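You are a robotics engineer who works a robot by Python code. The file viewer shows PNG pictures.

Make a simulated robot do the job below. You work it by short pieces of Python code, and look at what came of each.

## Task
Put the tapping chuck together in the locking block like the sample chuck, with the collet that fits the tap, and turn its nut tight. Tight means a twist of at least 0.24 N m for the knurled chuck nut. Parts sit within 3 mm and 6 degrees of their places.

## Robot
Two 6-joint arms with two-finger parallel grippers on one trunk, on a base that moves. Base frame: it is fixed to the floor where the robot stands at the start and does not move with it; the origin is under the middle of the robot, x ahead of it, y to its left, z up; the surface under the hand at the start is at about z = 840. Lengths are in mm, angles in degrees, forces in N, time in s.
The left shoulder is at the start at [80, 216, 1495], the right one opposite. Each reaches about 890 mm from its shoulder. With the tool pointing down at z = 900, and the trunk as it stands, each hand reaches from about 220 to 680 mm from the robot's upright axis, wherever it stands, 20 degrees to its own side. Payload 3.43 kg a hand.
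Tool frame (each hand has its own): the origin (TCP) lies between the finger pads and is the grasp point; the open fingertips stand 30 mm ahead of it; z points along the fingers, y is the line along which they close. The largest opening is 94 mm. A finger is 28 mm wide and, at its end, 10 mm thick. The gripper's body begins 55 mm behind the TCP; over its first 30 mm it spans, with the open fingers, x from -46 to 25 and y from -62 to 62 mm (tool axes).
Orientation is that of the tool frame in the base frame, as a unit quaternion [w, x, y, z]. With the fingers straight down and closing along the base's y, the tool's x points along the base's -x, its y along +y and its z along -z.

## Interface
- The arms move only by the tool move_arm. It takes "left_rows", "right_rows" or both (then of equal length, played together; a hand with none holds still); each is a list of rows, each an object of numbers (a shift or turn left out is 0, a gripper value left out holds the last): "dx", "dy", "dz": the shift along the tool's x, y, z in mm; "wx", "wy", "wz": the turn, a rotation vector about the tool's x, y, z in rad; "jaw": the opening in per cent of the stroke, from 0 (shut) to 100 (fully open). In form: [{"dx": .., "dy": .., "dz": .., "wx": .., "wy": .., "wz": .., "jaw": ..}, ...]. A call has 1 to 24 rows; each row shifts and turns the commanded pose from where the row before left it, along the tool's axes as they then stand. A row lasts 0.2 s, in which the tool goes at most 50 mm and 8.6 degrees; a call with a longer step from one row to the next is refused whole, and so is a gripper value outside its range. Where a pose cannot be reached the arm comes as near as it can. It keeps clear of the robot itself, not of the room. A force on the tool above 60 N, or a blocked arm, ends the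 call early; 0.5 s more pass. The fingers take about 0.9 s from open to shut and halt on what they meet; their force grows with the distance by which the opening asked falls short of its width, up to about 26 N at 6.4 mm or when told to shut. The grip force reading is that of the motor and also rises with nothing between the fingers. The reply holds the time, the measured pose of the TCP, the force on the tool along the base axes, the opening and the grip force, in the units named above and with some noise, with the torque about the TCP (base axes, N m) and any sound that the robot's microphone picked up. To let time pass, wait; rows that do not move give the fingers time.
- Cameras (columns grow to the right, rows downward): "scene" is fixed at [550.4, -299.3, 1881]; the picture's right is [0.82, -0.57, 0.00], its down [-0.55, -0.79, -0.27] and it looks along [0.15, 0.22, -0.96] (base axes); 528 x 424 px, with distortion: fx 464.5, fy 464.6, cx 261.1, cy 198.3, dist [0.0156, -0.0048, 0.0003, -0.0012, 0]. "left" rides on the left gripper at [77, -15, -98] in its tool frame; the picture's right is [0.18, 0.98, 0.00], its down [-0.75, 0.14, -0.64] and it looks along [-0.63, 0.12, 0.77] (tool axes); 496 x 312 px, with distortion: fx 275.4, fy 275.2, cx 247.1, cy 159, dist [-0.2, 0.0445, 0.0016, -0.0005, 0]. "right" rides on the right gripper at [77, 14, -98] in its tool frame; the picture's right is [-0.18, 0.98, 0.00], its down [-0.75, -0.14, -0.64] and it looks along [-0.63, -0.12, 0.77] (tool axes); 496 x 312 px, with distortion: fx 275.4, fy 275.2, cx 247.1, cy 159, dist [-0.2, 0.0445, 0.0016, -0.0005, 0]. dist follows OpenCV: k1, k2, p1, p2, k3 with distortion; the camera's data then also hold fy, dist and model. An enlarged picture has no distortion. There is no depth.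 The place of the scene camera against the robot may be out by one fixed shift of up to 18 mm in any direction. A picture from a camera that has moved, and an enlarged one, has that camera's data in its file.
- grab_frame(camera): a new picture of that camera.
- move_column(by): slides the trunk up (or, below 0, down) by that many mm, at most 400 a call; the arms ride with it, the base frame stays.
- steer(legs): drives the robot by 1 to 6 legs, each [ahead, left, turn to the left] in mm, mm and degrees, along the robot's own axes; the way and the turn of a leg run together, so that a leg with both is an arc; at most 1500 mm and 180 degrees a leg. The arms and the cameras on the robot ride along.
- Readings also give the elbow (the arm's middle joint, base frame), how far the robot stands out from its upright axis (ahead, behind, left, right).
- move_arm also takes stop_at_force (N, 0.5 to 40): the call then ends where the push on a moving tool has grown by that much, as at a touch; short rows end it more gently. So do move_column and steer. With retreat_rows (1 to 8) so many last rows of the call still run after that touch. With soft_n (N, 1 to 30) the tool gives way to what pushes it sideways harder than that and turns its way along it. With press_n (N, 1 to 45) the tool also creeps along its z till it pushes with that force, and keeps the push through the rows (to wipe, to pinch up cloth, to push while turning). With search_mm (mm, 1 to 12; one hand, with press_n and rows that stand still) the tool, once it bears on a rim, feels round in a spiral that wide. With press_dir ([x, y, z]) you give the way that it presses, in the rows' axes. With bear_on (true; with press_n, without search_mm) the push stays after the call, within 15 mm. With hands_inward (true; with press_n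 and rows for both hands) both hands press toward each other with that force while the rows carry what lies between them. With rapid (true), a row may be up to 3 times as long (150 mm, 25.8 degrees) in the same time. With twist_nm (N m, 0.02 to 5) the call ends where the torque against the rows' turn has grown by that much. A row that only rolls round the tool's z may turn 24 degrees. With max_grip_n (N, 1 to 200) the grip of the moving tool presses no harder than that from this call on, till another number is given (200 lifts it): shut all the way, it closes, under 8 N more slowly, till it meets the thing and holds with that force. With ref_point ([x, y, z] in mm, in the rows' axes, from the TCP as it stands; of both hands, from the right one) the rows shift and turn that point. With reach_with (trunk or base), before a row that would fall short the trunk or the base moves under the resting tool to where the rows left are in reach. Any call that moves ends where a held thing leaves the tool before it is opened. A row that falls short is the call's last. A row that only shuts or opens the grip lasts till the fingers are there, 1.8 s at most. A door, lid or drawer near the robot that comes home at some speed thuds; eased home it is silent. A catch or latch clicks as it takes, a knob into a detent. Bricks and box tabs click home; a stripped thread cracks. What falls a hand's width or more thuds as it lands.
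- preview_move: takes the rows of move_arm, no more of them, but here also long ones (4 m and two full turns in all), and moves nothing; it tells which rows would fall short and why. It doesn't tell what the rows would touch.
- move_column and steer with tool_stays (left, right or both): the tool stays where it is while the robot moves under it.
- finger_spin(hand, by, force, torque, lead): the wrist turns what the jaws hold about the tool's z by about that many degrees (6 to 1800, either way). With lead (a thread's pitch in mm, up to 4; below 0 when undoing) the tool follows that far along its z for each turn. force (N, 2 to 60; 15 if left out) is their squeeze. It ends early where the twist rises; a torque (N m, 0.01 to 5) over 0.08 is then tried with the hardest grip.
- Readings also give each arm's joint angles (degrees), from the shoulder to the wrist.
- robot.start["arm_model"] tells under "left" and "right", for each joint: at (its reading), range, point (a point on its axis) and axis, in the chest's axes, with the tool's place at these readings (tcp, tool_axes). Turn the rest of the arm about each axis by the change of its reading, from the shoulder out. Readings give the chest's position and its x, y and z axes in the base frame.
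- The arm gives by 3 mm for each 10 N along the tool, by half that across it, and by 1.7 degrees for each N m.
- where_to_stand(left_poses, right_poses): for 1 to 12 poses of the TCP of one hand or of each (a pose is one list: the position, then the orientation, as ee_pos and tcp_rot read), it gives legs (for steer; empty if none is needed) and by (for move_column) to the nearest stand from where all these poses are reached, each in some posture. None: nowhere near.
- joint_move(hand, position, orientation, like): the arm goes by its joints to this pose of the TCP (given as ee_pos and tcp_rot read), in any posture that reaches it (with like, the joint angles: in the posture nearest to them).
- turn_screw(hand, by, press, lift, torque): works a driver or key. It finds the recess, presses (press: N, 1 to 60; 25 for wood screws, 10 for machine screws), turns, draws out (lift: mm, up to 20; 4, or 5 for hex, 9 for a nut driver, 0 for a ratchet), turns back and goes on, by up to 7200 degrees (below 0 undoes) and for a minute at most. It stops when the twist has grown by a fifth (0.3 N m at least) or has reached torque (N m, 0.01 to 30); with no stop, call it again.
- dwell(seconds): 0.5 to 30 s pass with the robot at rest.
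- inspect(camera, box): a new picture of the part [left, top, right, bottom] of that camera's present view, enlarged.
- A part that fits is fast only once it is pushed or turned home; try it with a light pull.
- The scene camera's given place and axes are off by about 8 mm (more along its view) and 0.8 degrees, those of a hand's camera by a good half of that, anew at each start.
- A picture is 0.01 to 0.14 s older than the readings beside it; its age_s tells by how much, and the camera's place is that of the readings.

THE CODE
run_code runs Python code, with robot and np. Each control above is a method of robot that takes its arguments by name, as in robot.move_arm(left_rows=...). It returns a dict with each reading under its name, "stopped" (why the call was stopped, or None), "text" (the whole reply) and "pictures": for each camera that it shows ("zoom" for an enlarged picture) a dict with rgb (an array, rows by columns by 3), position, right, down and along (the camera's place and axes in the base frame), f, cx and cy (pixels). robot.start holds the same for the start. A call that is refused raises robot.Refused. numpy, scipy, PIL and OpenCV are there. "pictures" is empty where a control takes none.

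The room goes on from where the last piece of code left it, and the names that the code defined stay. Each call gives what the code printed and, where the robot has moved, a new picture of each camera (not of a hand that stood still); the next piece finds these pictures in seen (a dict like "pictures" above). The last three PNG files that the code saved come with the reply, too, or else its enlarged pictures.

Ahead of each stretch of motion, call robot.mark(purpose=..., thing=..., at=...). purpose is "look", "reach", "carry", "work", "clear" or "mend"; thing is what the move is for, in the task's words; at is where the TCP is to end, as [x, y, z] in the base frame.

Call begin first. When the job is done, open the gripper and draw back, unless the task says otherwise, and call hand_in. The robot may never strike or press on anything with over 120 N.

Request:
begin()

```text
The code runs in /workdir/runs/start0.
time_s: 0.0
left_ee_pos: [632.9, 84.9, 1134.3]
left_tcp_rot: [0.0, 0.001, 1.0, 0.0]
left_ft_force: [0.1, -0.4, 0.3]
left_wrist_torque: [-0.01, 0.0, 0.0]
left_opening: 94.3
left_gripper_force: 0.1
left_joint angles: [-13.3, 40.3, 0.0, 74.1, 0.0, -114.5, 13.2]
left_elbow: [337.9, 152.8, 1240.4]
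right_ee_pos: [438.8, -307.8, 999.6]
right_tcp_rot: [0.0, 0.0, 1.0, 0.0]
right_ft_force: [0.1, 0.5, 0.7]
right_wrist_torque: [0.03, -0.01, 0.01]
right_opening: 94.1
right_gripper_force: 0.0
right_joint angles: [14.4, 3.4, 0.0, 105.9, 0.0, -109.3, -14.4]
right_elbow: [134.8, -229.2, 1136.1]
trunk travel left (down, up): [-826.0, 14.0]
robot x, y, heading: [1.2, -0.6, -0.1]
stands out: [680.0, 332.0, 304.0, 370.0]
chest position: [1.2, -0.2, 1494.4]
chest axes: [[1.0, 0.0, -0.0003], [0.0, 1.0, 0.0001], [0.0003, -0.0001, 1.0]]
at 0 s; pictures: scene, right, left
```

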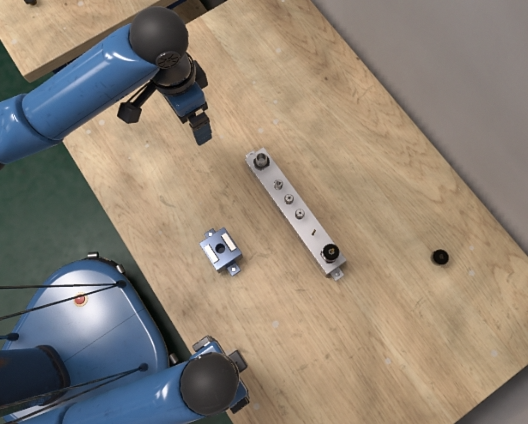

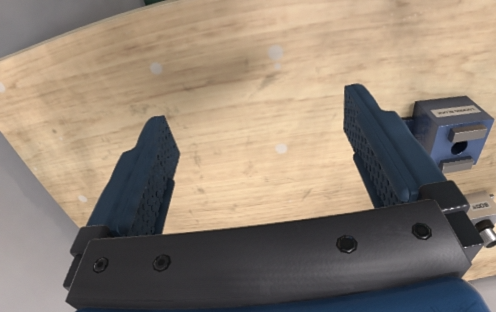

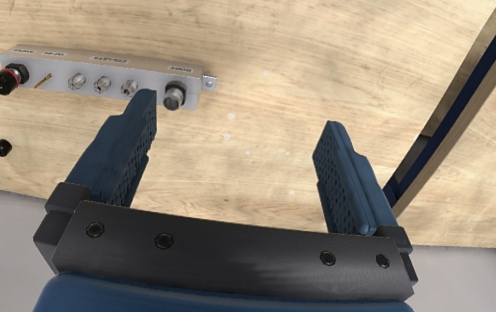

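```python
from PIL import Image
import cv2, json
def sv(p,name): Image.fromarray(p['rgb']).save(name)
print({k:(v if k not in('pictures','text') else None) for k,v in robot.start.items()})
r=robot.inspect(camera='scene',box=[230,135,360,290]); p=r['pictures']['zoom']; print({k:v for k,v in p.items() if k!='rgb'},p['rgb'].shape); sv(p,'a.png'); Z1=p
r=robot.inspect(camera='scene',box=[185,215,260,285]); p=r['pictures']['zoom']; sv(p,'b.png'); Z2=p
r=robot.inspect(camera='left',box=[0,30,230,170]); p=r['pictures']['zoom']; sv(p,'c.png'); Z3=p
```

```text
{'stopped': None, 'text': None, 'time_s': 0.0, 'left_ee_pos': [632.9, 84.9, 1134.3], 'left_tcp_rot': [0.0, 0.001, 1.0, 0.0], 'left_ft_force': [0.1, -0.4, 0.3], 'left_wrist_torque': [-0.01, 0.0, 0.0], 'left_opening': 94.3, 'left_gripper_force': 0.1, 'left_joint angles': [-13.3, 40.3, 0.0, 74.1, 0.0, -114.5, 13.2], 'left_elbow': [337.9, 152.8, 1240.4], 'right_ee_pos': [438.8, -307.8, 999.6], 'right_tcp_rot': [0.0, 0.0, 1.0, 0.0], 'right_ft_force': [0.1, 0.5, 0.7], 'right_wrist_torque': [0.03, -0.01, 0.01], 'right_opening': 94.1, 'right_gripper_force': 0.0, 'right_joint angles': [14.4, 3.4, 0.0, 105.9, 0.0, -109.3, -14.4], 'right_elbow': [134.8, -229.2, 1136.1], 'trunk travel left (down, up)': [-826.0, 14.0], 'robot x, y, heading': [1.2, -0.6, -0.1], 'stands out': [680.0, 332.0, 304.0, 370.0], 'chest position': [1.2, -0.2, 1494.4], 'chest axes': [[1.0, 0.0, -0.0003], [0.0, 1.0, 0.0001], [0.0003, -0.0001, 1.0]], 'pictures': None, 'arm_model': {'left': {'at': [-13.33, 40.32, 0.0, 74.13, -0.04, -114.45, 13.24], 'range': [[-107.0, 107.0], [-66.0, 124.0], [0.0, 0.0], [2.0, 147.0], [-164.0, 164.0], [-115.0, 115.0], [-172.0, 172.0]], 'point': [[79.6, 215.7, 102.1], [79.6, 215.7, 0.2], [148.1, 199.5, -82.7], [335.4, 155.1, -252.1],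 [440.3, 130.2, -243.7], [631.5, 84.9, -154.3], [631.6, 84.9, -224.3]], 'axis': [[-0.0003, 0.0001, 1.0], [-0.2306, -0.973, 0.0], [0.0, 0.0, 0.0], [-0.2306, -0.973, 0.0], [-0.8857, 0.2099, -0.4141], [-0.2303, -0.9731, -0.0007], [-0.0004, -0.0006, 1.0]], 'slides': [False, False, False, False, False, False, False], 'tcp': [631.6, 85.0, -359.3], 'tool_axes': [[-1.0, 0.0013, -0.0004], [0.0013, 1.0, 0.0006], [0.0004, 0.0006, -1.0]]}, 'right': {'at': [14.37, 3.36, 0.0, 105.92, 0.0, -109.28, -14.37], 'range': [[-107.0, 107.0], [-66.0, 124.0], [0.0, 0.0], [2.0, 147.0], [-164.0, 164.0], [-115.0, 115.0], [-172.0, 172.0]], 'point': [[79.6, -215.5, 102.1], [79.6, -215.6, 0.2], [85.8, -217.1, -108.3], [136.1, -230.0, -359.4], [240.8, -256.9, -360.7], [438.2, -307.4, -289.4], [438.3, -307.4, -359.4]], 'axis': [[0.0003, -0.0001, -1.0], [-0.2482, -0.9687, 0.0], [0.0, 0.0, 0.0], [-0.2482, -0.9687, 0.0], [0.9143, -0.2343, 0.3304], [-0.2482, -0.9687, 0.0], [0.0003, -0.0001, -1.0]], 'slides': [False, False, False, False, False, False, False], 'tcp': [438.3, -307.5, -494.4], 'tool_axes': [[-1.0, 0.0, -0.0003], [0.0, 1.0, -0.0001], [0.0003, -0.0001, -1.0]]}}}
{'position': array([ 550.4, -299.3, 1881. ]), 'right': array([ 0.8232, -0.5677,  0.    ]), 'down': array([-0.5468, -0.793 , -0.2686]), 'along': array([ 0.1525,  0.2211, -0.9633]), 'f': 1274.4, 'cx': 170.8, 'cy': 173.4, 'age_s': 0.046} (425, 528, 3)
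at 0 s; pictures: a.png, b.png, c.png
```

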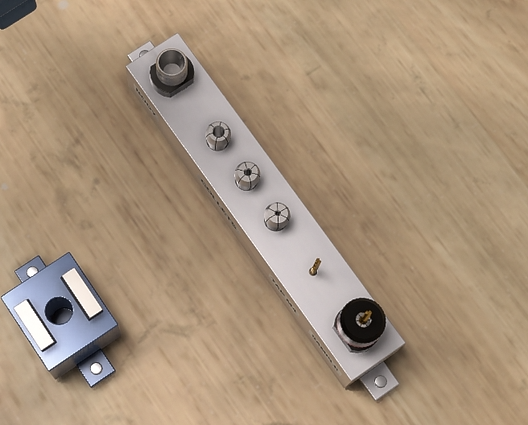

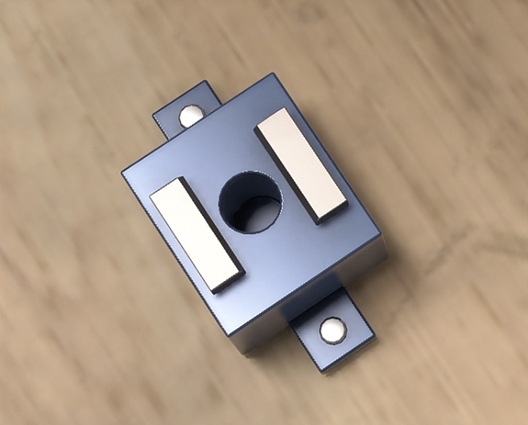

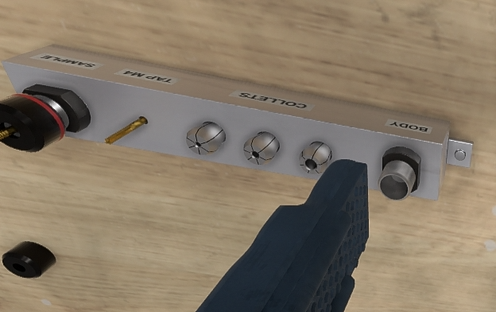

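```python
def insp(cam,box,name=None,scale=2):
    r=robot.inspect(camera=cam,box=box); p=r['pictures']['zoom']
    if name:
        im=Image.fromarray(p['rgb']); im=im.resize((im.width*scale,im.height*scale),Image.LANCZOS); im.save(name)
    return p
S1=insp('scene',[245,143,305,203],'a.png')
S2=insp('scene',[272,180,332,240],'b.png')
S3=insp('scene',[298,215,358,275],'c.png')
for p in (S1,S2,S3): print(p['f'],p['cx'],p['cy'])
```

```text
3290.6 165.4 391.6
3290.6 -25.9 129.6
3290.6 -209.8 -118.3
at 0 s; pictures: a.png, b.png, c.png
```

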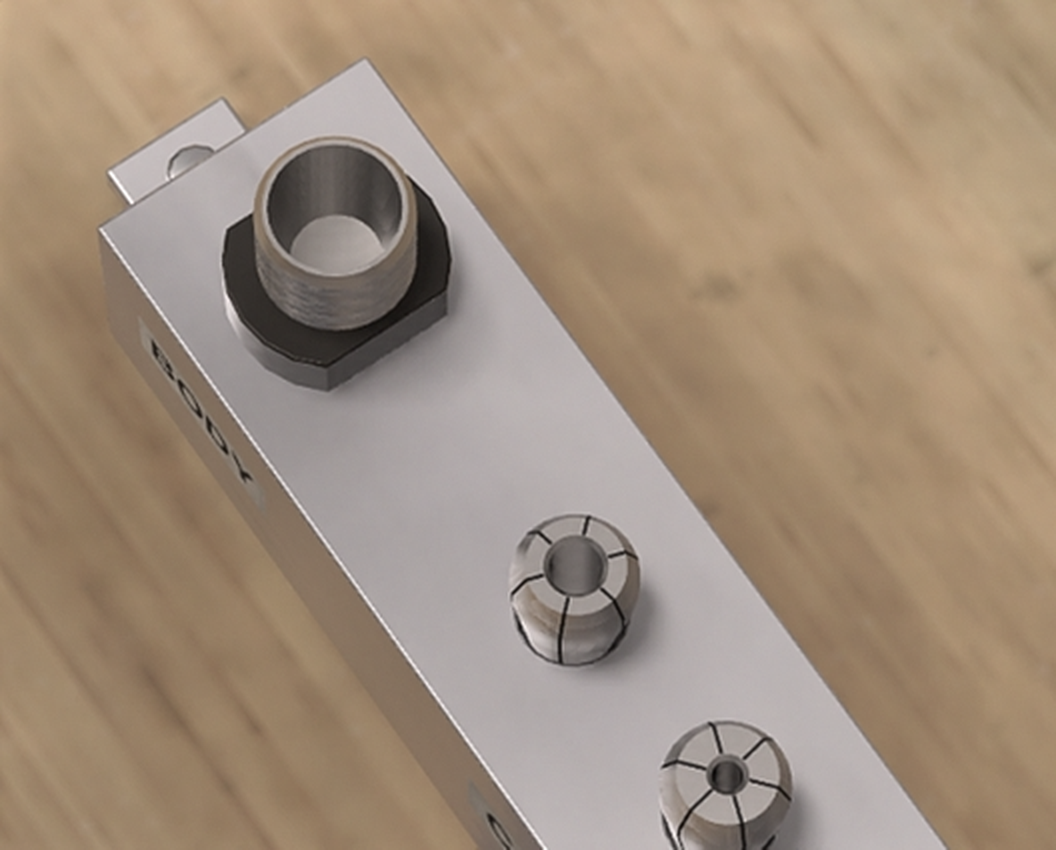

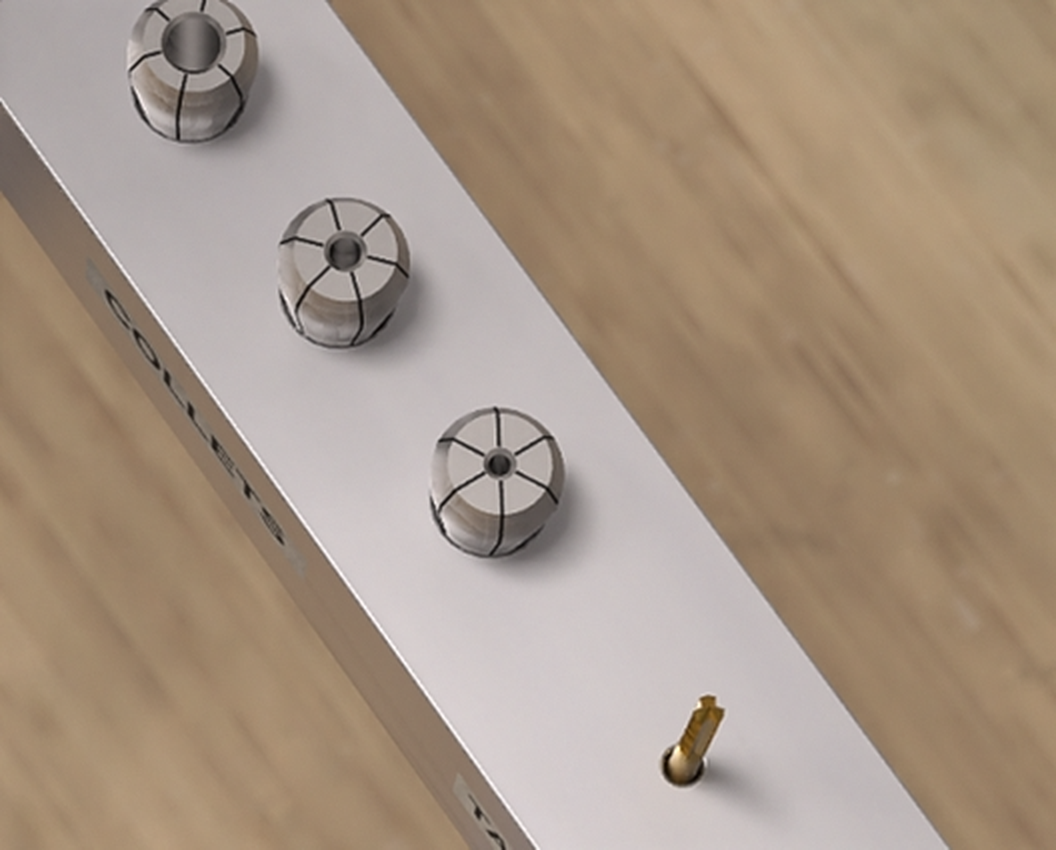

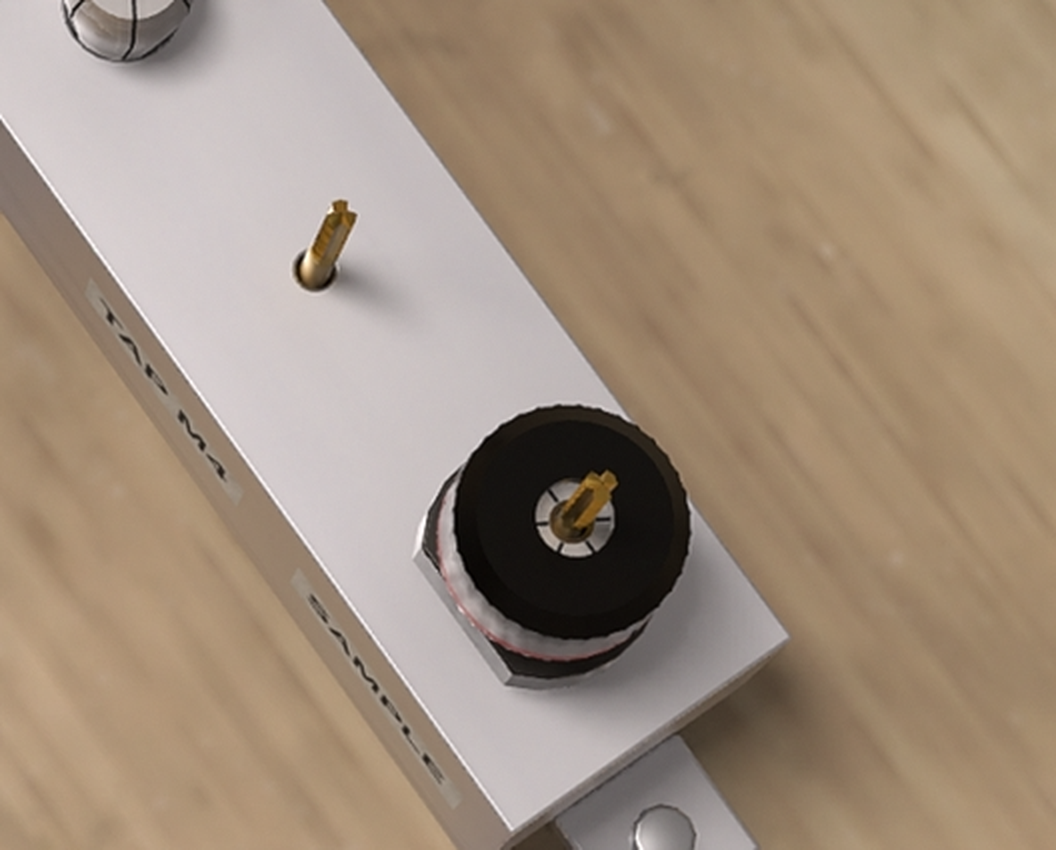

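```python
S4=insp('scene',[410,227,470,287],'a.png')
L1=insp('left',[0,45,80,110],'b.png')
L2=insp('left',[60,55,150,110],'c.png')
for p in (S4,L1,L2): print({k:v for k,v in p.items() if k!='rgb'})
```

```text
{'position': array([ 550.4, -299.3, 1881. ]), 'right': array([ 0.8232, -0.5677,  0.    ]), 'down': array([-0.5468, -0.793 , -0.2686]), 'along': array([ 0.1525,  0.2211, -0.9633]), 'f': 3290.6, 'cx': -1001.9, 'cy': -202.6, 'age_s': 0.046}
{'position': array([ 555.8,   71.2, 1233.6]), 'right': array([-0.1828,  0.9832,  0.0013]), 'down': array([0.7535, 0.1393, 0.6425]), 'along': array([ 0.6315,  0.1184, -0.7663]), 'f': 951.9, 'cx': 1098.6, 'cy': 497.6, 'age_s': 0.043}
{'position': array([ 555.8,   71.2, 1233.6]), 'right': array([-0.1828,  0.9832,  0.0013]), 'down': array([0.7535, 0.1393, 0.6425]), 'along': array([ 0.6315,  0.1184, -0.7663]), 'f': 1185.9, 'cx': 928.0, 'cy': 524.2, 'age_s': 0.043}
at 0 s; pictures: a.png, b.png, c.png
```

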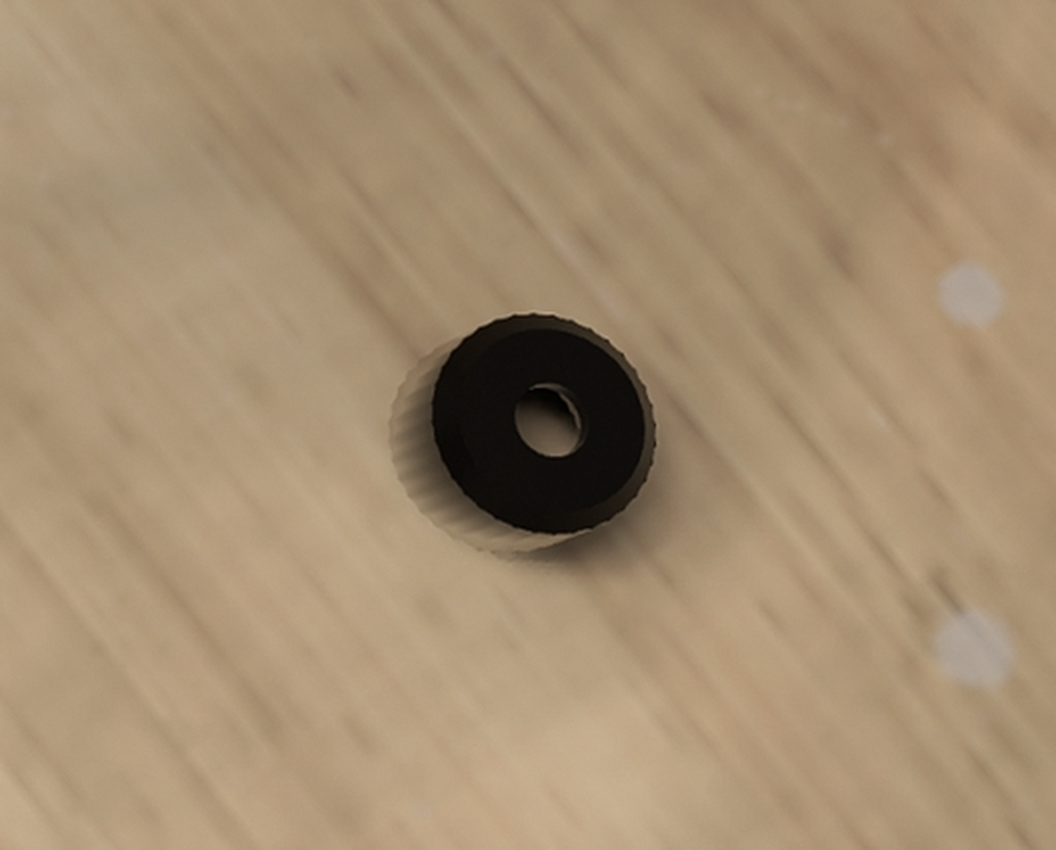

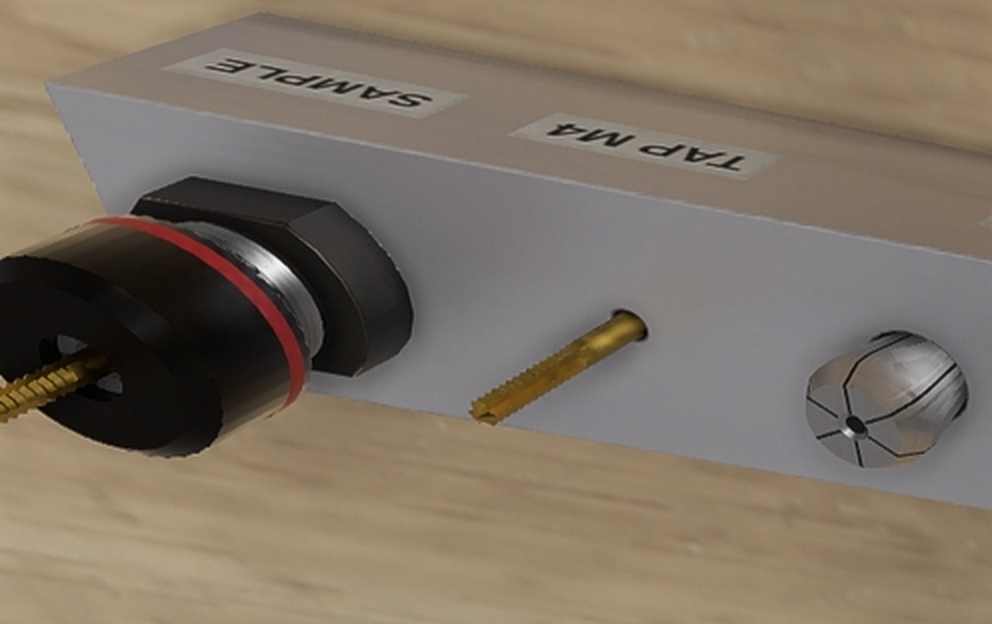

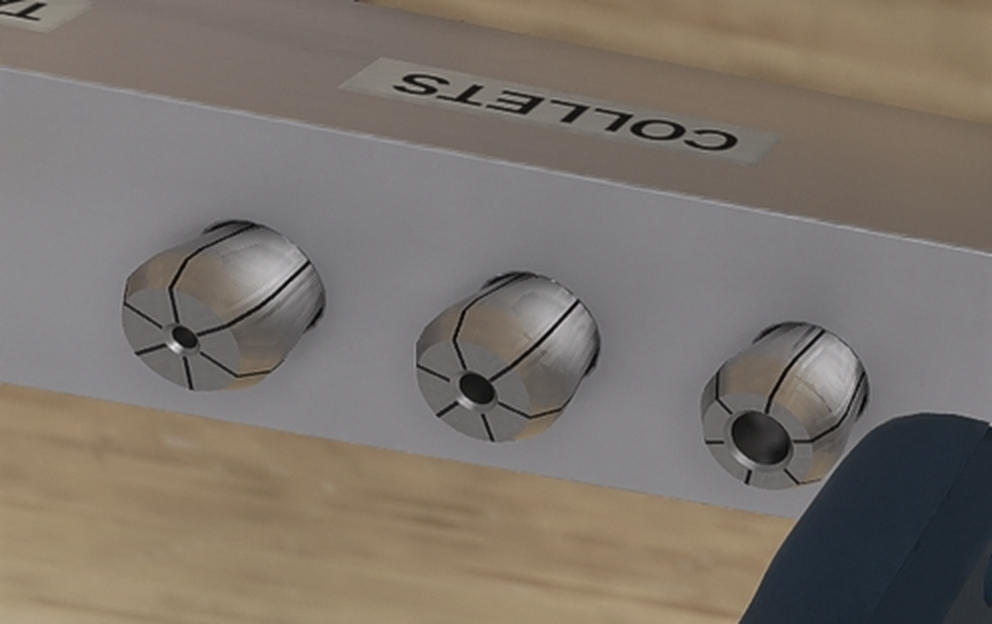

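```python
L3=insp('left',[0,120,70,175],'a.png')
L4=insp('left',[140,60,220,120],'b.png')
R1=insp('right',[390,85,496,185],'c.png')
for p in (L3,L4,R1): print({k:v for k,v in p.items() if k!='rgb'})
```

```text
{'position': array([ 555.8,   71.2, 1233.6]), 'right': array([-0.1828,  0.9832,  0.0013]), 'down': array([0.7535, 0.1393, 0.6425]), 'along': array([ 0.6315,  0.1184, -0.7663]), 'f': 1284.6, 'cx': 1400.3, 'cy': 224.1, 'age_s': 0.043}
{'position': array([ 555.8,   71.2, 1233.6]), 'right': array([-0.1828,  0.9832,  0.0013]), 'down': array([0.7535, 0.1393, 0.6425]), 'along': array([ 0.6315,  0.1184, -0.7663]), 'f': 1296.9, 'cx': 580.3, 'cy': 496.8, 'age_s': 0.043}
{'position': array([ 362.8, -293.5, 1098.7]), 'right': array([ 1.838e-01,  9.829e-01, -3.000e-04]), 'down': array([ 0.754 , -0.1408,  0.6416]), 'along': array([ 0.6306, -0.1182, -0.767 ]), 'f': 694.8, 'cx': -332.2, 'cy': 233.2, 'age_s': 0.027}
at 0 s; pictures: a.png, b.png, c.png
```

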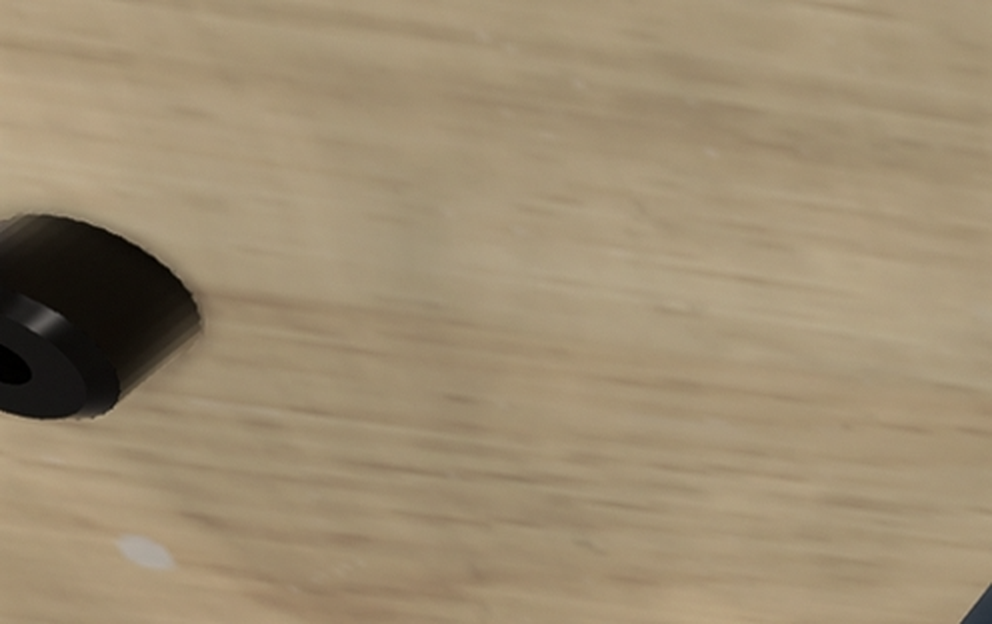

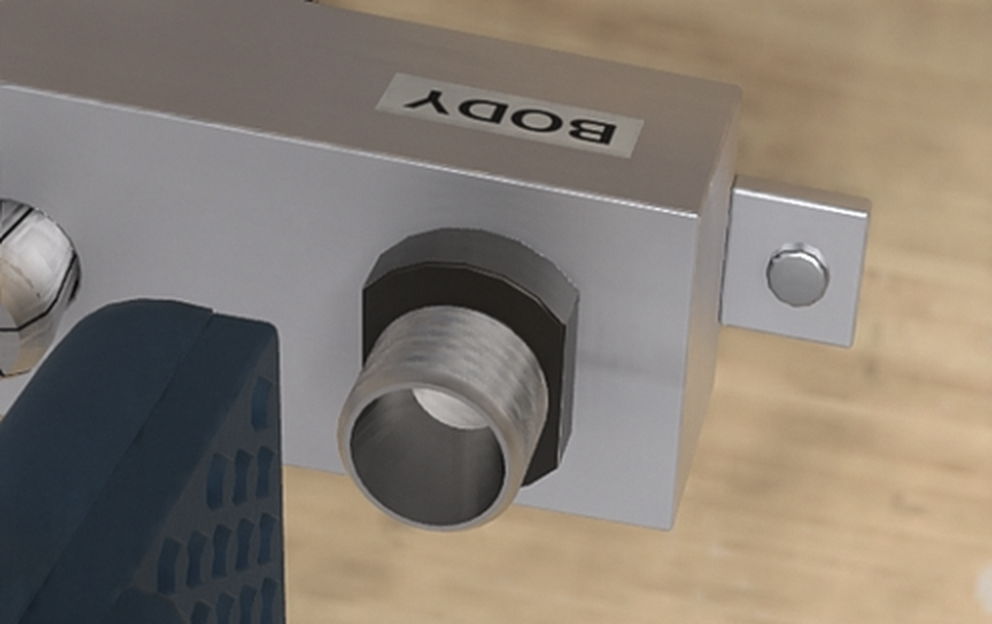

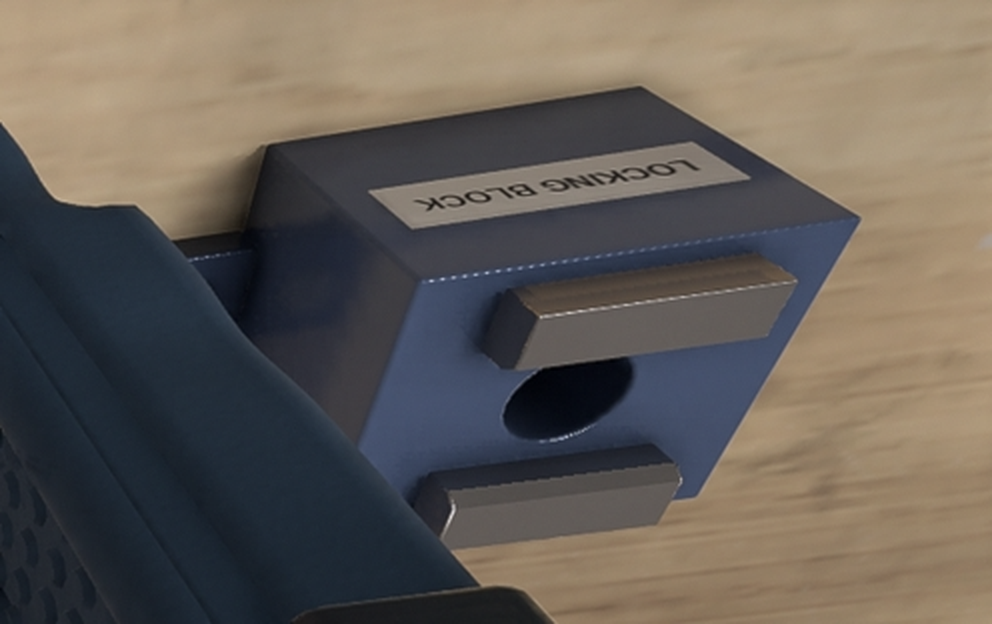

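```python
from scipy.spatial.transform import Rotation as Rot
from scipy.optimize import least_squares
np.set_printoptions(precision=2,suppress=True,linewidth=150)
def ray(p,u,v,s=2):
    u=(u+0.5)/s-0.5; v=(v+0.5)/s-0.5
    d=np.array(p['along'])+np.array(p['right'])*(u-p['cx'])/p['f']+np.array(p['down'])*(v-p['cy'])/p['f']
    return np.array(p['position'],float),d/np.linalg.norm(d)
def onz(p,u,v,z,s=2):
    o,d=ray(p,u,v,s); return o+d*(z-o[2])/d[2]
def tri(*rs):
    A=np.zeros((3,3));b=np.zeros(3)
    for o,d in rs:
        M=np.eye(3)-np.outer(d,d);A+=M;b+=M@o
    x=np.linalg.solve(A,b)
    return x,np.array([np.linalg.norm(np.cross(x-o,d)) for o,d in rs])
def proj(p,X,s=2):
    d=np.asarray(X,float)-p['position']
    z=d@p['along']
    u=p['cx']+p['f']*(d@p['right'])/z; v=p['cy']+p['f']*(d@p['down'])/z
    return np.stack([(u+.5)*s-.5,(v+.5)*s-.5],-1)
pts={'rack body near':(ray(S1,99,230),ray(L4,697,214)),
'rack body far':(ray(S1,366,58),ray(L4,673,529)),
'rack sample near':(ray(S3,511,831),ray(L1,46,84)),
'body top':(ray(S1,335,207),ray(L4,428,456)),
'c big':(ray(S1,576,565),ray(L2,760,440)),
'c mid':(ray(S2,344,251),ray(L2,475,389)),
'c small':(ray(S2,499,463),ray(L2,183,338)),
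'tap hole':(ray(S2,682,765),ray(L1,630,325)),
'tap top':(ray(S2,709,706),ray(L1,485,412)),
'nut top':(ray(S4,549,420),ray(L3,0,360)),
'blk near right':(ray(Z2,228,336,1),ray(R1,420,281)),
'blk near left':(ray(Z2,121,173,1),ray(R1,860,218)),
'blk far left':(ray(Z2,274,72,1),ray(R1,695,497)),
'blk hole':(ray(Z2,250.5,202,1),ray(R1,568,395)),
}
for k,v in pts.items(): print(k,*tri(*v))
print(onz(L4,741,87,840),onz(L1,260,12,840),onz(R1,642,87,840),onz(R1,265,146,840))
```

```text
rack body near [731.79  33.9  855.59] [3.87 3.87]
rack body far [786.22  33.82 855.85] [3.27 3.27]
rack sample near [ 725.09 -288.65  867.78] [6.75 6.75]
body top [757.61   2.4  895.58] [4.09 4.09]
c big [755.83 -65.9  885.77] [4.97 4.97]
c mid [ 754.61 -107.78  887.37] [5.33 5.33]
c small [ 753.88 -149.38  888.5 ] [5.7 5.7]
tap hole [ 753.14 -201.51  866.1 ] [6.12 6.12]
tap top [ 753.08 -200.84  907.99] [6.3 6.3]
nut top [ 964.5  -405.12  840.38] [7.11 7.11]
blk near right [ 532.8  -140.18  890.4 ] [10.96 10.96]
blk near left [531.99 -72.4  892.78] [10.56 10.56]
blk far left [597.48 -70.67 889.88] [11.09 11.09]
blk hole [ 564.93 -105.22  890.23] [11.02 11.02]
[713.68  35.64 840.  ] [ 709.08 -270.38  840.  ] [526.69 -61.89 840.  ] [ 526.53 -132.03  840.  ]
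at 0 s; pictures: none, as the robot has not moved
```

```python
SF=insp('scene',[0,0,528,424],'a.png')
print({k:v for k,v in SF.items() if k!='rgb'})
print({k:v for k,v in robot.start['pictures']['right'].items() if k!='rgb'})
P0=robot.start['pictures']['scene']
for uv in [(65,142),(130,255),(230,420),(195,22),(225,0),(312,0),(528,240),(528,366),(455,424),(27,78),(150,15)]:
    print(uv,onz(P0,*uv,840,1))
for uv in [(95,255),(150,310),(172,360),(10,335)]:
    print(uv,onz(P0,*uv,250,1),onz(P0,*uv,100,1))
q=[0,0,1,0]
print(robot.where_to_stand(right_poses=[[560,-100,930]+q,[560,-100,1020]+q,[750,5,905]+q,[750,5,1000]+q,[750,-200,930]+q,[955,-400,875]+q,[955,-400,950]+q]))
```

```text
{'position': array([ 550.4, -299.3, 1881. ]), 'right': array([ 0.82, -0.57,  0.  ]), 'down': array([-0.55, -0.79, -0.27]), 'along': array([ 0.15,  0.22, -0.96]), 'f': 466.5, 'cx': 260.5, 'cy': 198.9, 'age_s': 0.046}
{'position': array([ 362.8, -293.5, 1098.7]), 'right': array([ 0.18,  0.98, -0.  ]), 'down': array([ 0.75, -0.14,  0.64]), 'along': array([ 0.63, -0.12, -0.77]), 'f': 275.4, 'cx': 247.1, 'cy': 159.0, 'fy': 275.2, 'dist': array([-0.2 ,  0.04,  0.  , -0.  ,  0.  ]), 'model': 'radial', 'age_s': 0.027}
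(65, 142) [406.39 323.55 840.  ]
(130, 255) [397.21  -1.94 840.  ]
(230, 420) [ 394.37 -413.16  840.  ]
(195, 22) [843.95 429.3  840.  ]
(225, 0) [945.34 441.32 840.  ]
(312, 0) [1134.47  310.89  840.  ]
(528, 240) [1158.1  -485.16  840.  ]
(528, 366) [ 970.71 -683.58  840.  ]
(455, 424) [ 769.72 -681.13  840.  ]
(27, 78) [409.74 530.7  840.  ]
(150, 15) [758.5  514.04 840.  ]
(95, 255) [208.82 236.63 250.  ] [177.4  285.92 100.  ]
(150, 310) [271.31 -35.6  250.  ] [245.65 -11.35 100.  ]
(172, 360) [ 248.28 -216.05  250.  ] [ 220.5 -208.4  100. ]
(10, 335) [-159.09  161.69  250.  ] [-224.34  204.09  100.  ]
{'stopped': None, 'text': 'legs: None\nby: None', 'legs': None, 'by': None, 'pictures': {}}
at 0 s; pictures: scene, a.png
```

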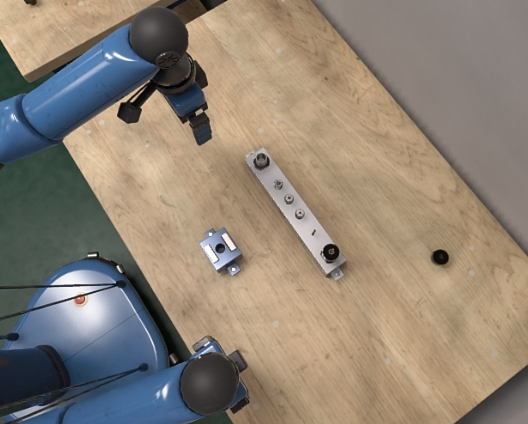

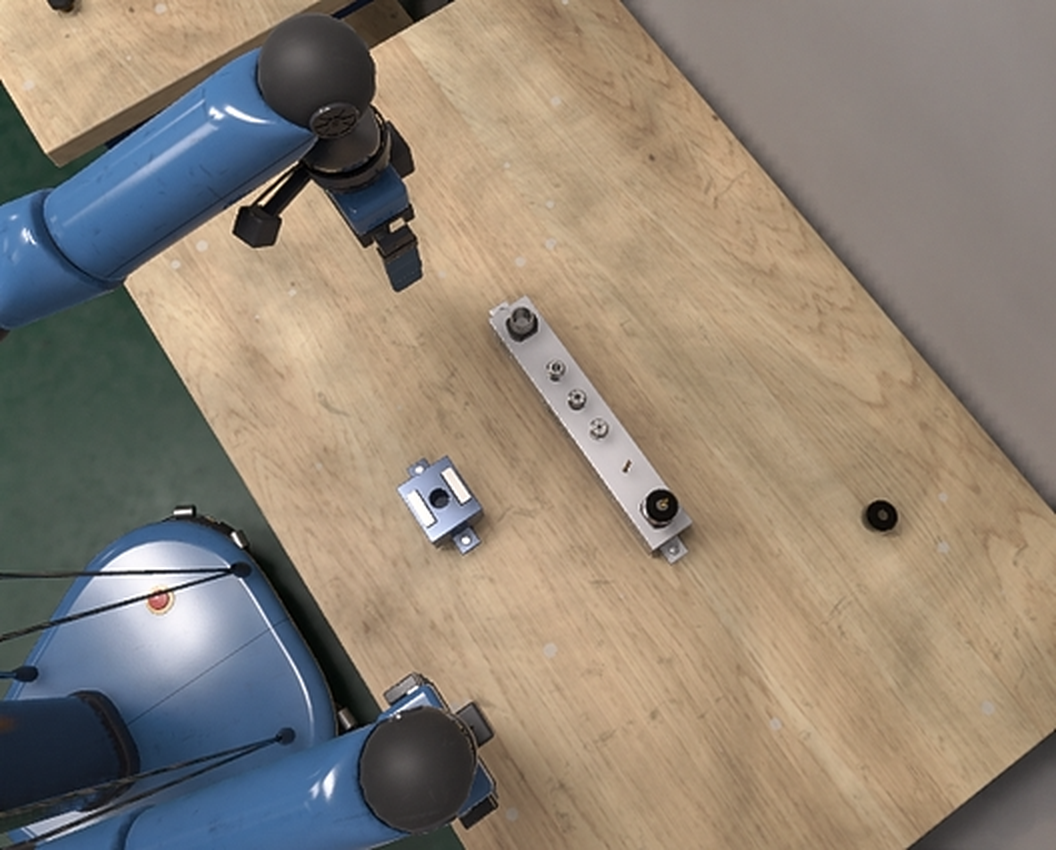

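```python
q=[0,0,1,0]
for nm,ps in {'blk':[[560,-100,930],[560,-100,1020]],'body':[[750,5,915],[750,5,1000]],'collet':[[750,-100,915]],'tap':[[750,-200,930]],'nut':[[955,-400,875]],'blk+body+tap':[[560,-100,930],[560,-100,1020],[750,5,915],[750,5,1000],[750,-200,930]],'nut+blk':[[560,-100,950],[955,-400,875]]}.items():
    print(nm,'R',robot.where_to_stand(right_poses=[p+q for p in ps])['text'].replace('\n',' '),'| L',robot.where_to_stand(left_poses=[p+q for p in ps])['text'].replace('\n',' '))
AM=robot.start['arm_model']
def fk(h,qq):
    m=AM[h]; R=np.eye(3); t=np.zeros(3); pts=[]
    for a0,a,p,ax in zip(m['at'],qq,m['point'],m['axis']):
        p=np.array(p); pts.append(R@p+t)
        Ri=Rot.from_rotvec(np.radians(a-a0)*np.array(ax)).as_matrix()
        t=t+R@(p-Ri@p); R=R@Ri
    return R@np.array(m['tcp'])+t,R@np.array(m['tool_axes']).T,np.array(pts)
def Rdown(yaw): return Rot.from_euler('z',yaw,degrees=True).as_matrix()@np.diag([-1.,1,-1])
def ik(h,P,R,chest,head=0,q0=None):
    m=AM[h]; Rh=Rot.from_euler('z',head,degrees=True).as_matrix()
    Pl=Rh.T@(np.array(P)-chest); Rl=Rh.T@R
    idx=[0,1,3,4,5,6]; rg=np.array(m['range'])[idx]
    def full(x):
        qq=np.zeros(7); qq[idx]=x; return qq
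    def f(x):
        p,r,_=fk(h,full(x)); return np.r_[p-Pl,300*Rot.from_matrix(r@Rl.T).as_rotvec()]
    s=least_squares(f,np.array(q0 if q0 is not None else m['at'])[idx],bounds=(rg[:,0],rg[:,1]))
    return full(s.x),np.linalg.norm(s.fun),(Rh@fk(h,full(s.x))[2][3])+chest
for chest in ([250,-50,1420],[280,-100,1420],[220,-100,1380]):
  print(chest)
  for P in [[560,-100,930],[560,-100,1020],[750,5,915],[750,5,1000],[750,-200,930],[955,-400,875],[955,-400,950]]:
    print(P,*ik('right',P,Rdown(0),np.array(chest)))
```

```text
blk R legs: [[75.0, 75.0, 0.0]] by: 0.0 | L legs: [[75.0, -75.0, 0.0], [0.0, 0.0, -15.0]] by: 0.0
body R legs: [[75.0, 0.0, 0.0], [0.0, 0.0, 30.0]] by: -100.0 | L legs: [[75.0, 0.0, 0.0], [0.0, 0.0, -60.0]] by: 0.0
collet R legs: [[75.0, 75.0, 0.0], [0.0, 0.0, 15.0]] by: -200.0 | L legs: [[75.0, 0.0, 0.0], [0.0, 0.0, -60.0]] by: -100.0
tap R legs: [[75.0, 0.0, 0.0], [0.0, 0.0, 30.0]] by: -100.0 | L legs: [[75.0, -75.0, 0.0], [0.0, 0.0, -60.0]] by: -100.0
nut R legs: None by: None | L legs: None by: None
blk+body+tap R legs: [[75.0, 75.0, 0.0], [0.0, 0.0, 60.0]] by: 0.0 | L legs: [[75.0, 0.0, 0.0], [0.0, 0.0, -60.0]] by: 0.0
nut+blk R legs: None by: None | L legs: None by: None
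[250, -50, 1420]
[560, -100, 930] [ -35.72   -9.97    0.    120.76    0.02 -110.8    35.72] 2.481682437076731e-13 [ 308.38 -280.92 1056.85]
[560, -100, 1020] [ -35.71  -10.95    0.    132.44    0.02 -115.     35.72] 46.804890100856156 [ 303.37 -284.52 1057.35]
[750, 5, 915] [-32.78  23.89   0.    75.64   0.01 -99.54  32.78] 2.83219675555558e-13 [ 481.6  -167.78 1103.87]
[750, 5, 1000] [ -32.77   26.36    0.     87.21    0.02 -113.57   32.78] 1.9360131706670258e-13 [ 492.9  -160.51 1111.94]
[750, -200, 930] [  -8.87   12.02    0.     95.71    0.01 -107.74    8.88] 3.962120293865173e-11 [ 440.08 -248.33 1073.48]
[955, -400, 875] [ 12.13  55.67   0.    12.48   0.   -64.82 -12.13] 34.896110349534695 [ 642.67 -332.81 1246.47]
[955, -400, 950] [ 12.13  61.55   0.    12.48   0.   -73.31 -12.13] 7.200312951385364 [ 658.42 -336.2  1280.18]
[280, -100, 1420]
[560, -100, 930] [ -47.1    -8.27    0.    119.18    0.02 -110.91   47.11] 3.014970393962023e-10 [ 349.18 -326.93 1056.23]
[560, -100, 1020] [ -47.1    -9.12    0.    130.68    0.02 -115.     47.11] 47.338653532412394 [ 345.5  -330.89 1056.5 ]
[750, 5, 915] [-39.4   24.82   0.    74.18   0.02 -99.01  39.4 ] 1.9540879033878127e-11 [ 503.23 -197.68 1106.82]
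[750, 5, 1000] [ -39.4    27.18    0.     85.87    0.02 -113.05   39.4 ] 4.580868140391074e-13 [ 513.08 -189.6  1114.74]
[750, -200, 930] [ -16.5     9.19    0.     99.48    0.01 -108.68   16.5 ] 9.493327085908902e-14 [ 450.26 -288.75 1068.37]
[955, -400, 875] [  8.07  54.56   0.    12.48   0.   -66.48  -8.07] 5.978411269131147 [ 673.28 -360.   1240.34]
[955, -400, 950] [  8.07  45.32   0.    44.69   0.   -90.04  -8.07] 4.40505892112713e-13 [ 640.61 -355.37 1191.8 ]
[220, -100, 1380]
[560, -100, 930] [ -39.63   -0.71    0.    117.3     0.02 -115.     39.64] 11.948338757116222 [ 324.81 -294.8  1017.37]
[560, -100, 1020] [ -39.63   -2.01    0.    127.32    0.02 -115.     39.64] 74.80525915156976 [ 318.42 -300.09 1016.72]
[750, 5, 915] [ -35.45   34.07    0.     66.01    0.01 -100.09   35.45] 3.870453577739965e-13 [ 490.1  -180.02 1100.79]
[750, 5, 1000] [ -35.45   36.83    0.     76.66    0.02 -113.5    35.45] 7.177248030053519e-13 [ 500.81 -172.4  1112.33]
[750, -200, 930] [ -14.4    19.59    0.     92.23    0.01 -111.84   14.4 ] 3.1917197648404893e-13 [ 451.22 -276.67 1051.23]
[955, -400, 875] [  7.34  59.27   0.    12.48   0.   -68.26  -7.34] 35.69002538985416 [ 627.4  -357.75 1226.94]
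[955, -400, 950] [  7.34  65.21   0.    12.48   0.   -76.48  -7.34] 11.907621361109614 [ 641.37 -359.55 1261.95]
at 0 s; pictures: scene
```

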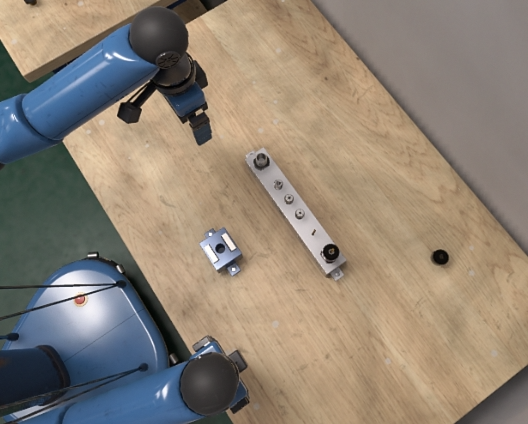

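```python
R2=insp('right',[0,0,250,120],'a.png')
S5=insp('scene',[40,230,240,400],'b.png')
for p in [[800,-200,875],[850,-200,875],[900,-200,875],[930,-200,875],[955,-200,875],[955,-100,875],[955,0,875],[900,-400,875],[930,-400,875],[850,-400,875],[600,-700,875],[600,-1000,875]]:
    print(p,robot.where_to_stand(right_poses=[p+q])['text'].replace('\n',' '))
```

```text
[800, -200, 875] legs: [[75.0, -75.0, 0.0], [0.0, 0.0, 60.0]] by: -200.0
[850, -200, 875] legs: [[75.0, 0.0, 0.0], [0.0, 0.0, 30.0]] by: -300.0
[900, -200, 875] legs: [[75.0, -75.0, 0.0], [0.0, 0.0, 60.0]] by: -300.0
[930, -200, 875] legs: None by: None
[955, -200, 875] legs: None by: None
[955, -100, 875] legs: None by: None
[955, 0, 875] legs: None by: None
[900, -400, 875] legs: None by: None
[930, -400, 875] legs: None by: None
[850, -400, 875] legs: [[75.0, -225.0, 0.0], [0.0, 0.0, 30.0]] by: -300.0
[600, -700, 875] legs: [[75.0, -300.0, 0.0]] by: -200.0
[600, -1000, 875] legs: [[75.0, -375.0, 0.0]] by: -300.0
at 0 s; pictures: scene, a.png, b.png
```

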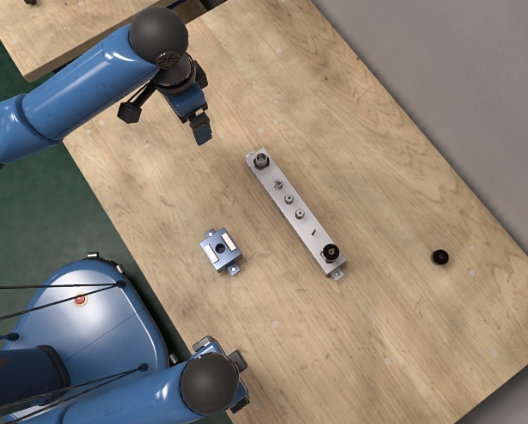

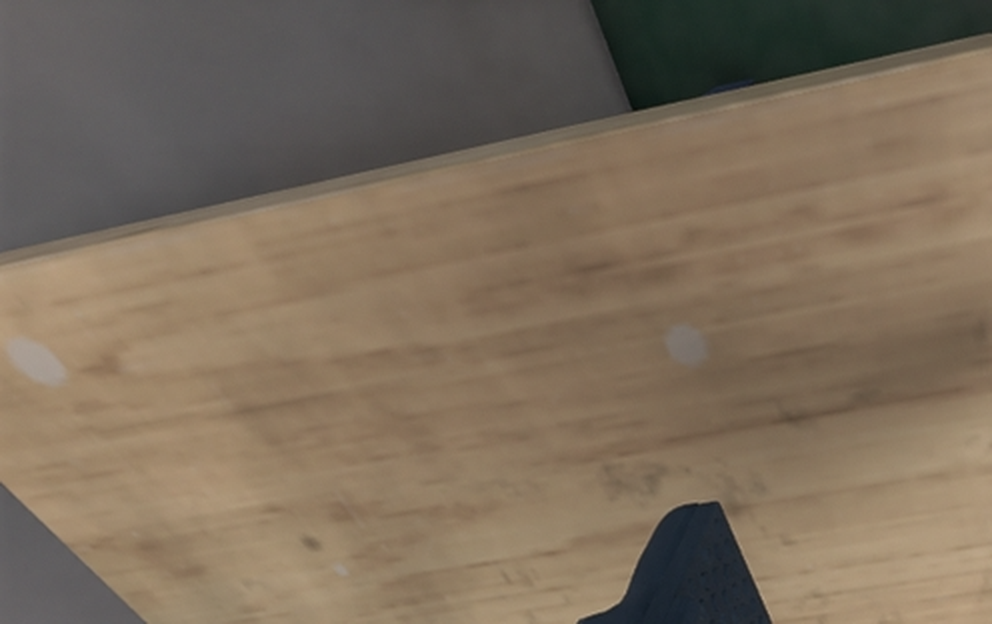

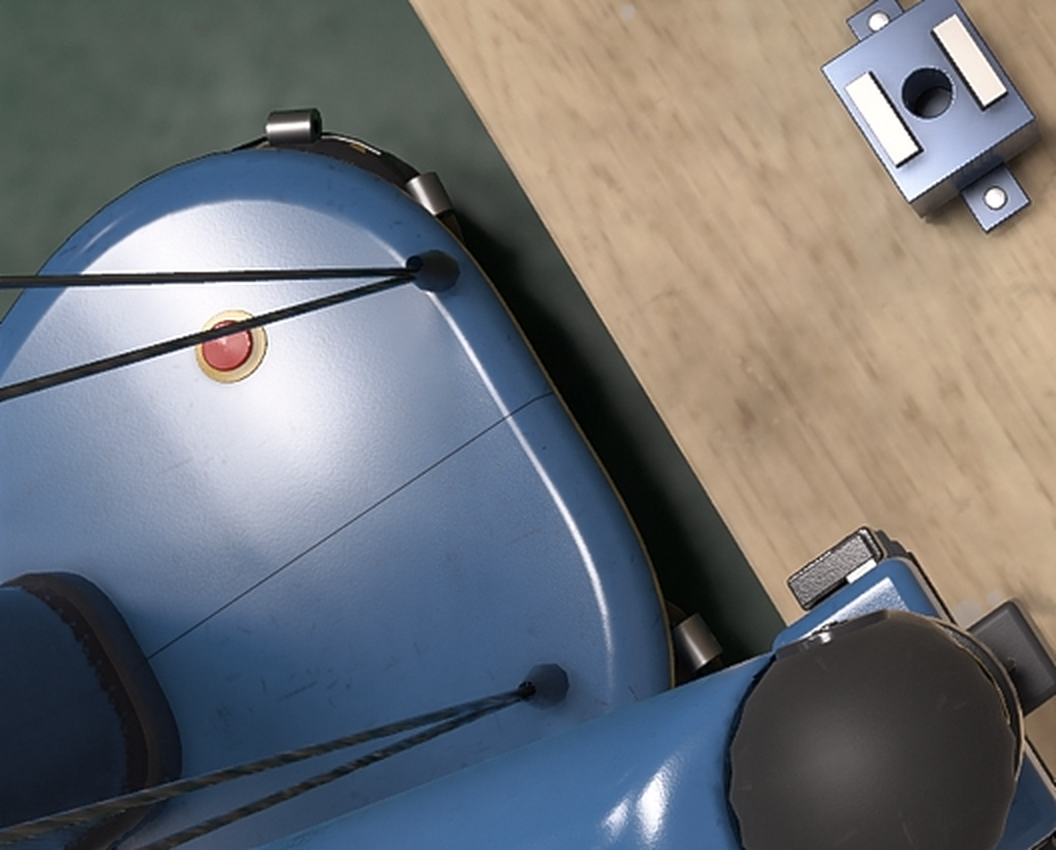

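```python
for ch,Ps in (([75,-245,1495],[[560,-97,930],[560,-97,1020],[742,5,915],[742,5,1000],[742,-105,915],[742,-195,930]]),([75,-245,1225],[[945,-395,872],[945,-395,950],[800,-350,1000]])):
  for P in Ps:
    print(P,*ik('right',P,Rdown(45),np.array(ch),60))
print(robot.where_to_stand(right_poses=[[890,-330,875]+q])['text'],robot.where_to_stand(right_poses=[[880,-400,875]+q])['text'])
print(onz(R2,630,110,0),onz(R2,592,0,0),onz(R2,730,88,0))
def tiles(cam,boxes=None):
    boxes=boxes or [[x,y,x+166,y+104] for y in (0,100) for x in (0,165,330)]
    return [insp(cam,b) for b in boxes]
V={}
V['r0']=tiles('right'); V['l0']=tiles('left')
SB=insp('scene',[188,220,258,280],'a.png')
SC=[insp('scene',[x,y,x+132,y+106]) for y in (100,200,300) for x in (130,260,390)]
L5=insp('left',[0,55,50,105],'b.png')
R3=insp('right',[430,180,496,260],'c.png')
```

```text
[560, -97, 930] [ 24.14  -5.95   0.   103.32  -0.   -97.38  -9.14] 3.1110903574113525e-13 [ 300.91 -284.19 1130.9 ]
[560, -97, 1020] [  24.14   -3.74    0.    117.45   -0.   -113.72   -9.14] 2.859700401878081e-10 [ 312.3  -275.95 1131.15]
[742, 5, 915] [ 26.75  30.95   0.    50.54  -0.   -81.51 -11.75] 1.7471583694139945e-12 [ 483.92 -164.15 1203.48]
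[742, 5, 1000] [ 26.75  28.82   0.    69.49  -0.   -98.33 -11.75] 3.683756844462729e-13 [ 474.75 -170.16 1195.6 ]
[742, -105, 915] [ 37.9   20.09   0.    67.98  -0.01 -88.08 -22.9 ] 4.170346432848925e-12 [ 449.07 -223.85 1167.59]
[742, -195, 930] [ 48.6   15.12   0.    77.92  -0.01 -93.06 -33.6 ] 1.454708252503127e-13 [ 429.2  -258.   1155.02]
[945, -395, 872] [ 69.8   60.37   0.    36.03  -0.01 -96.42 -54.8 ] 5.382871194510573e-13 [ 629.94 -340.52 1078.28]
[945, -395, 950] [  69.8    62.87    0.     44.96   -0.01 -107.84  -54.8 ] 1.404138837184818e-13 [ 635.93 -341.55 1092.93]
[800, -350, 1000] [  67.56   37.91    0.     90.11   -0.02 -115.    -52.56] 119.88924580028872 [ 551.17 -316.88  962.04]
legs: [[75.0, -150.0, 0.0], [0.0, 0.0, 60.0]]
by: -300.0 legs: [[75.0, -150.0, 0.0], [0.0, 0.0, 30.0]]
by: -300.0
[ 444.97 -704.73    0.  ] [ 346.92 -700.04    0.  ] [ 445.77 -588.71    0.  ]
at 0 s; pictures: scene, a.png, b.png, c.png
```

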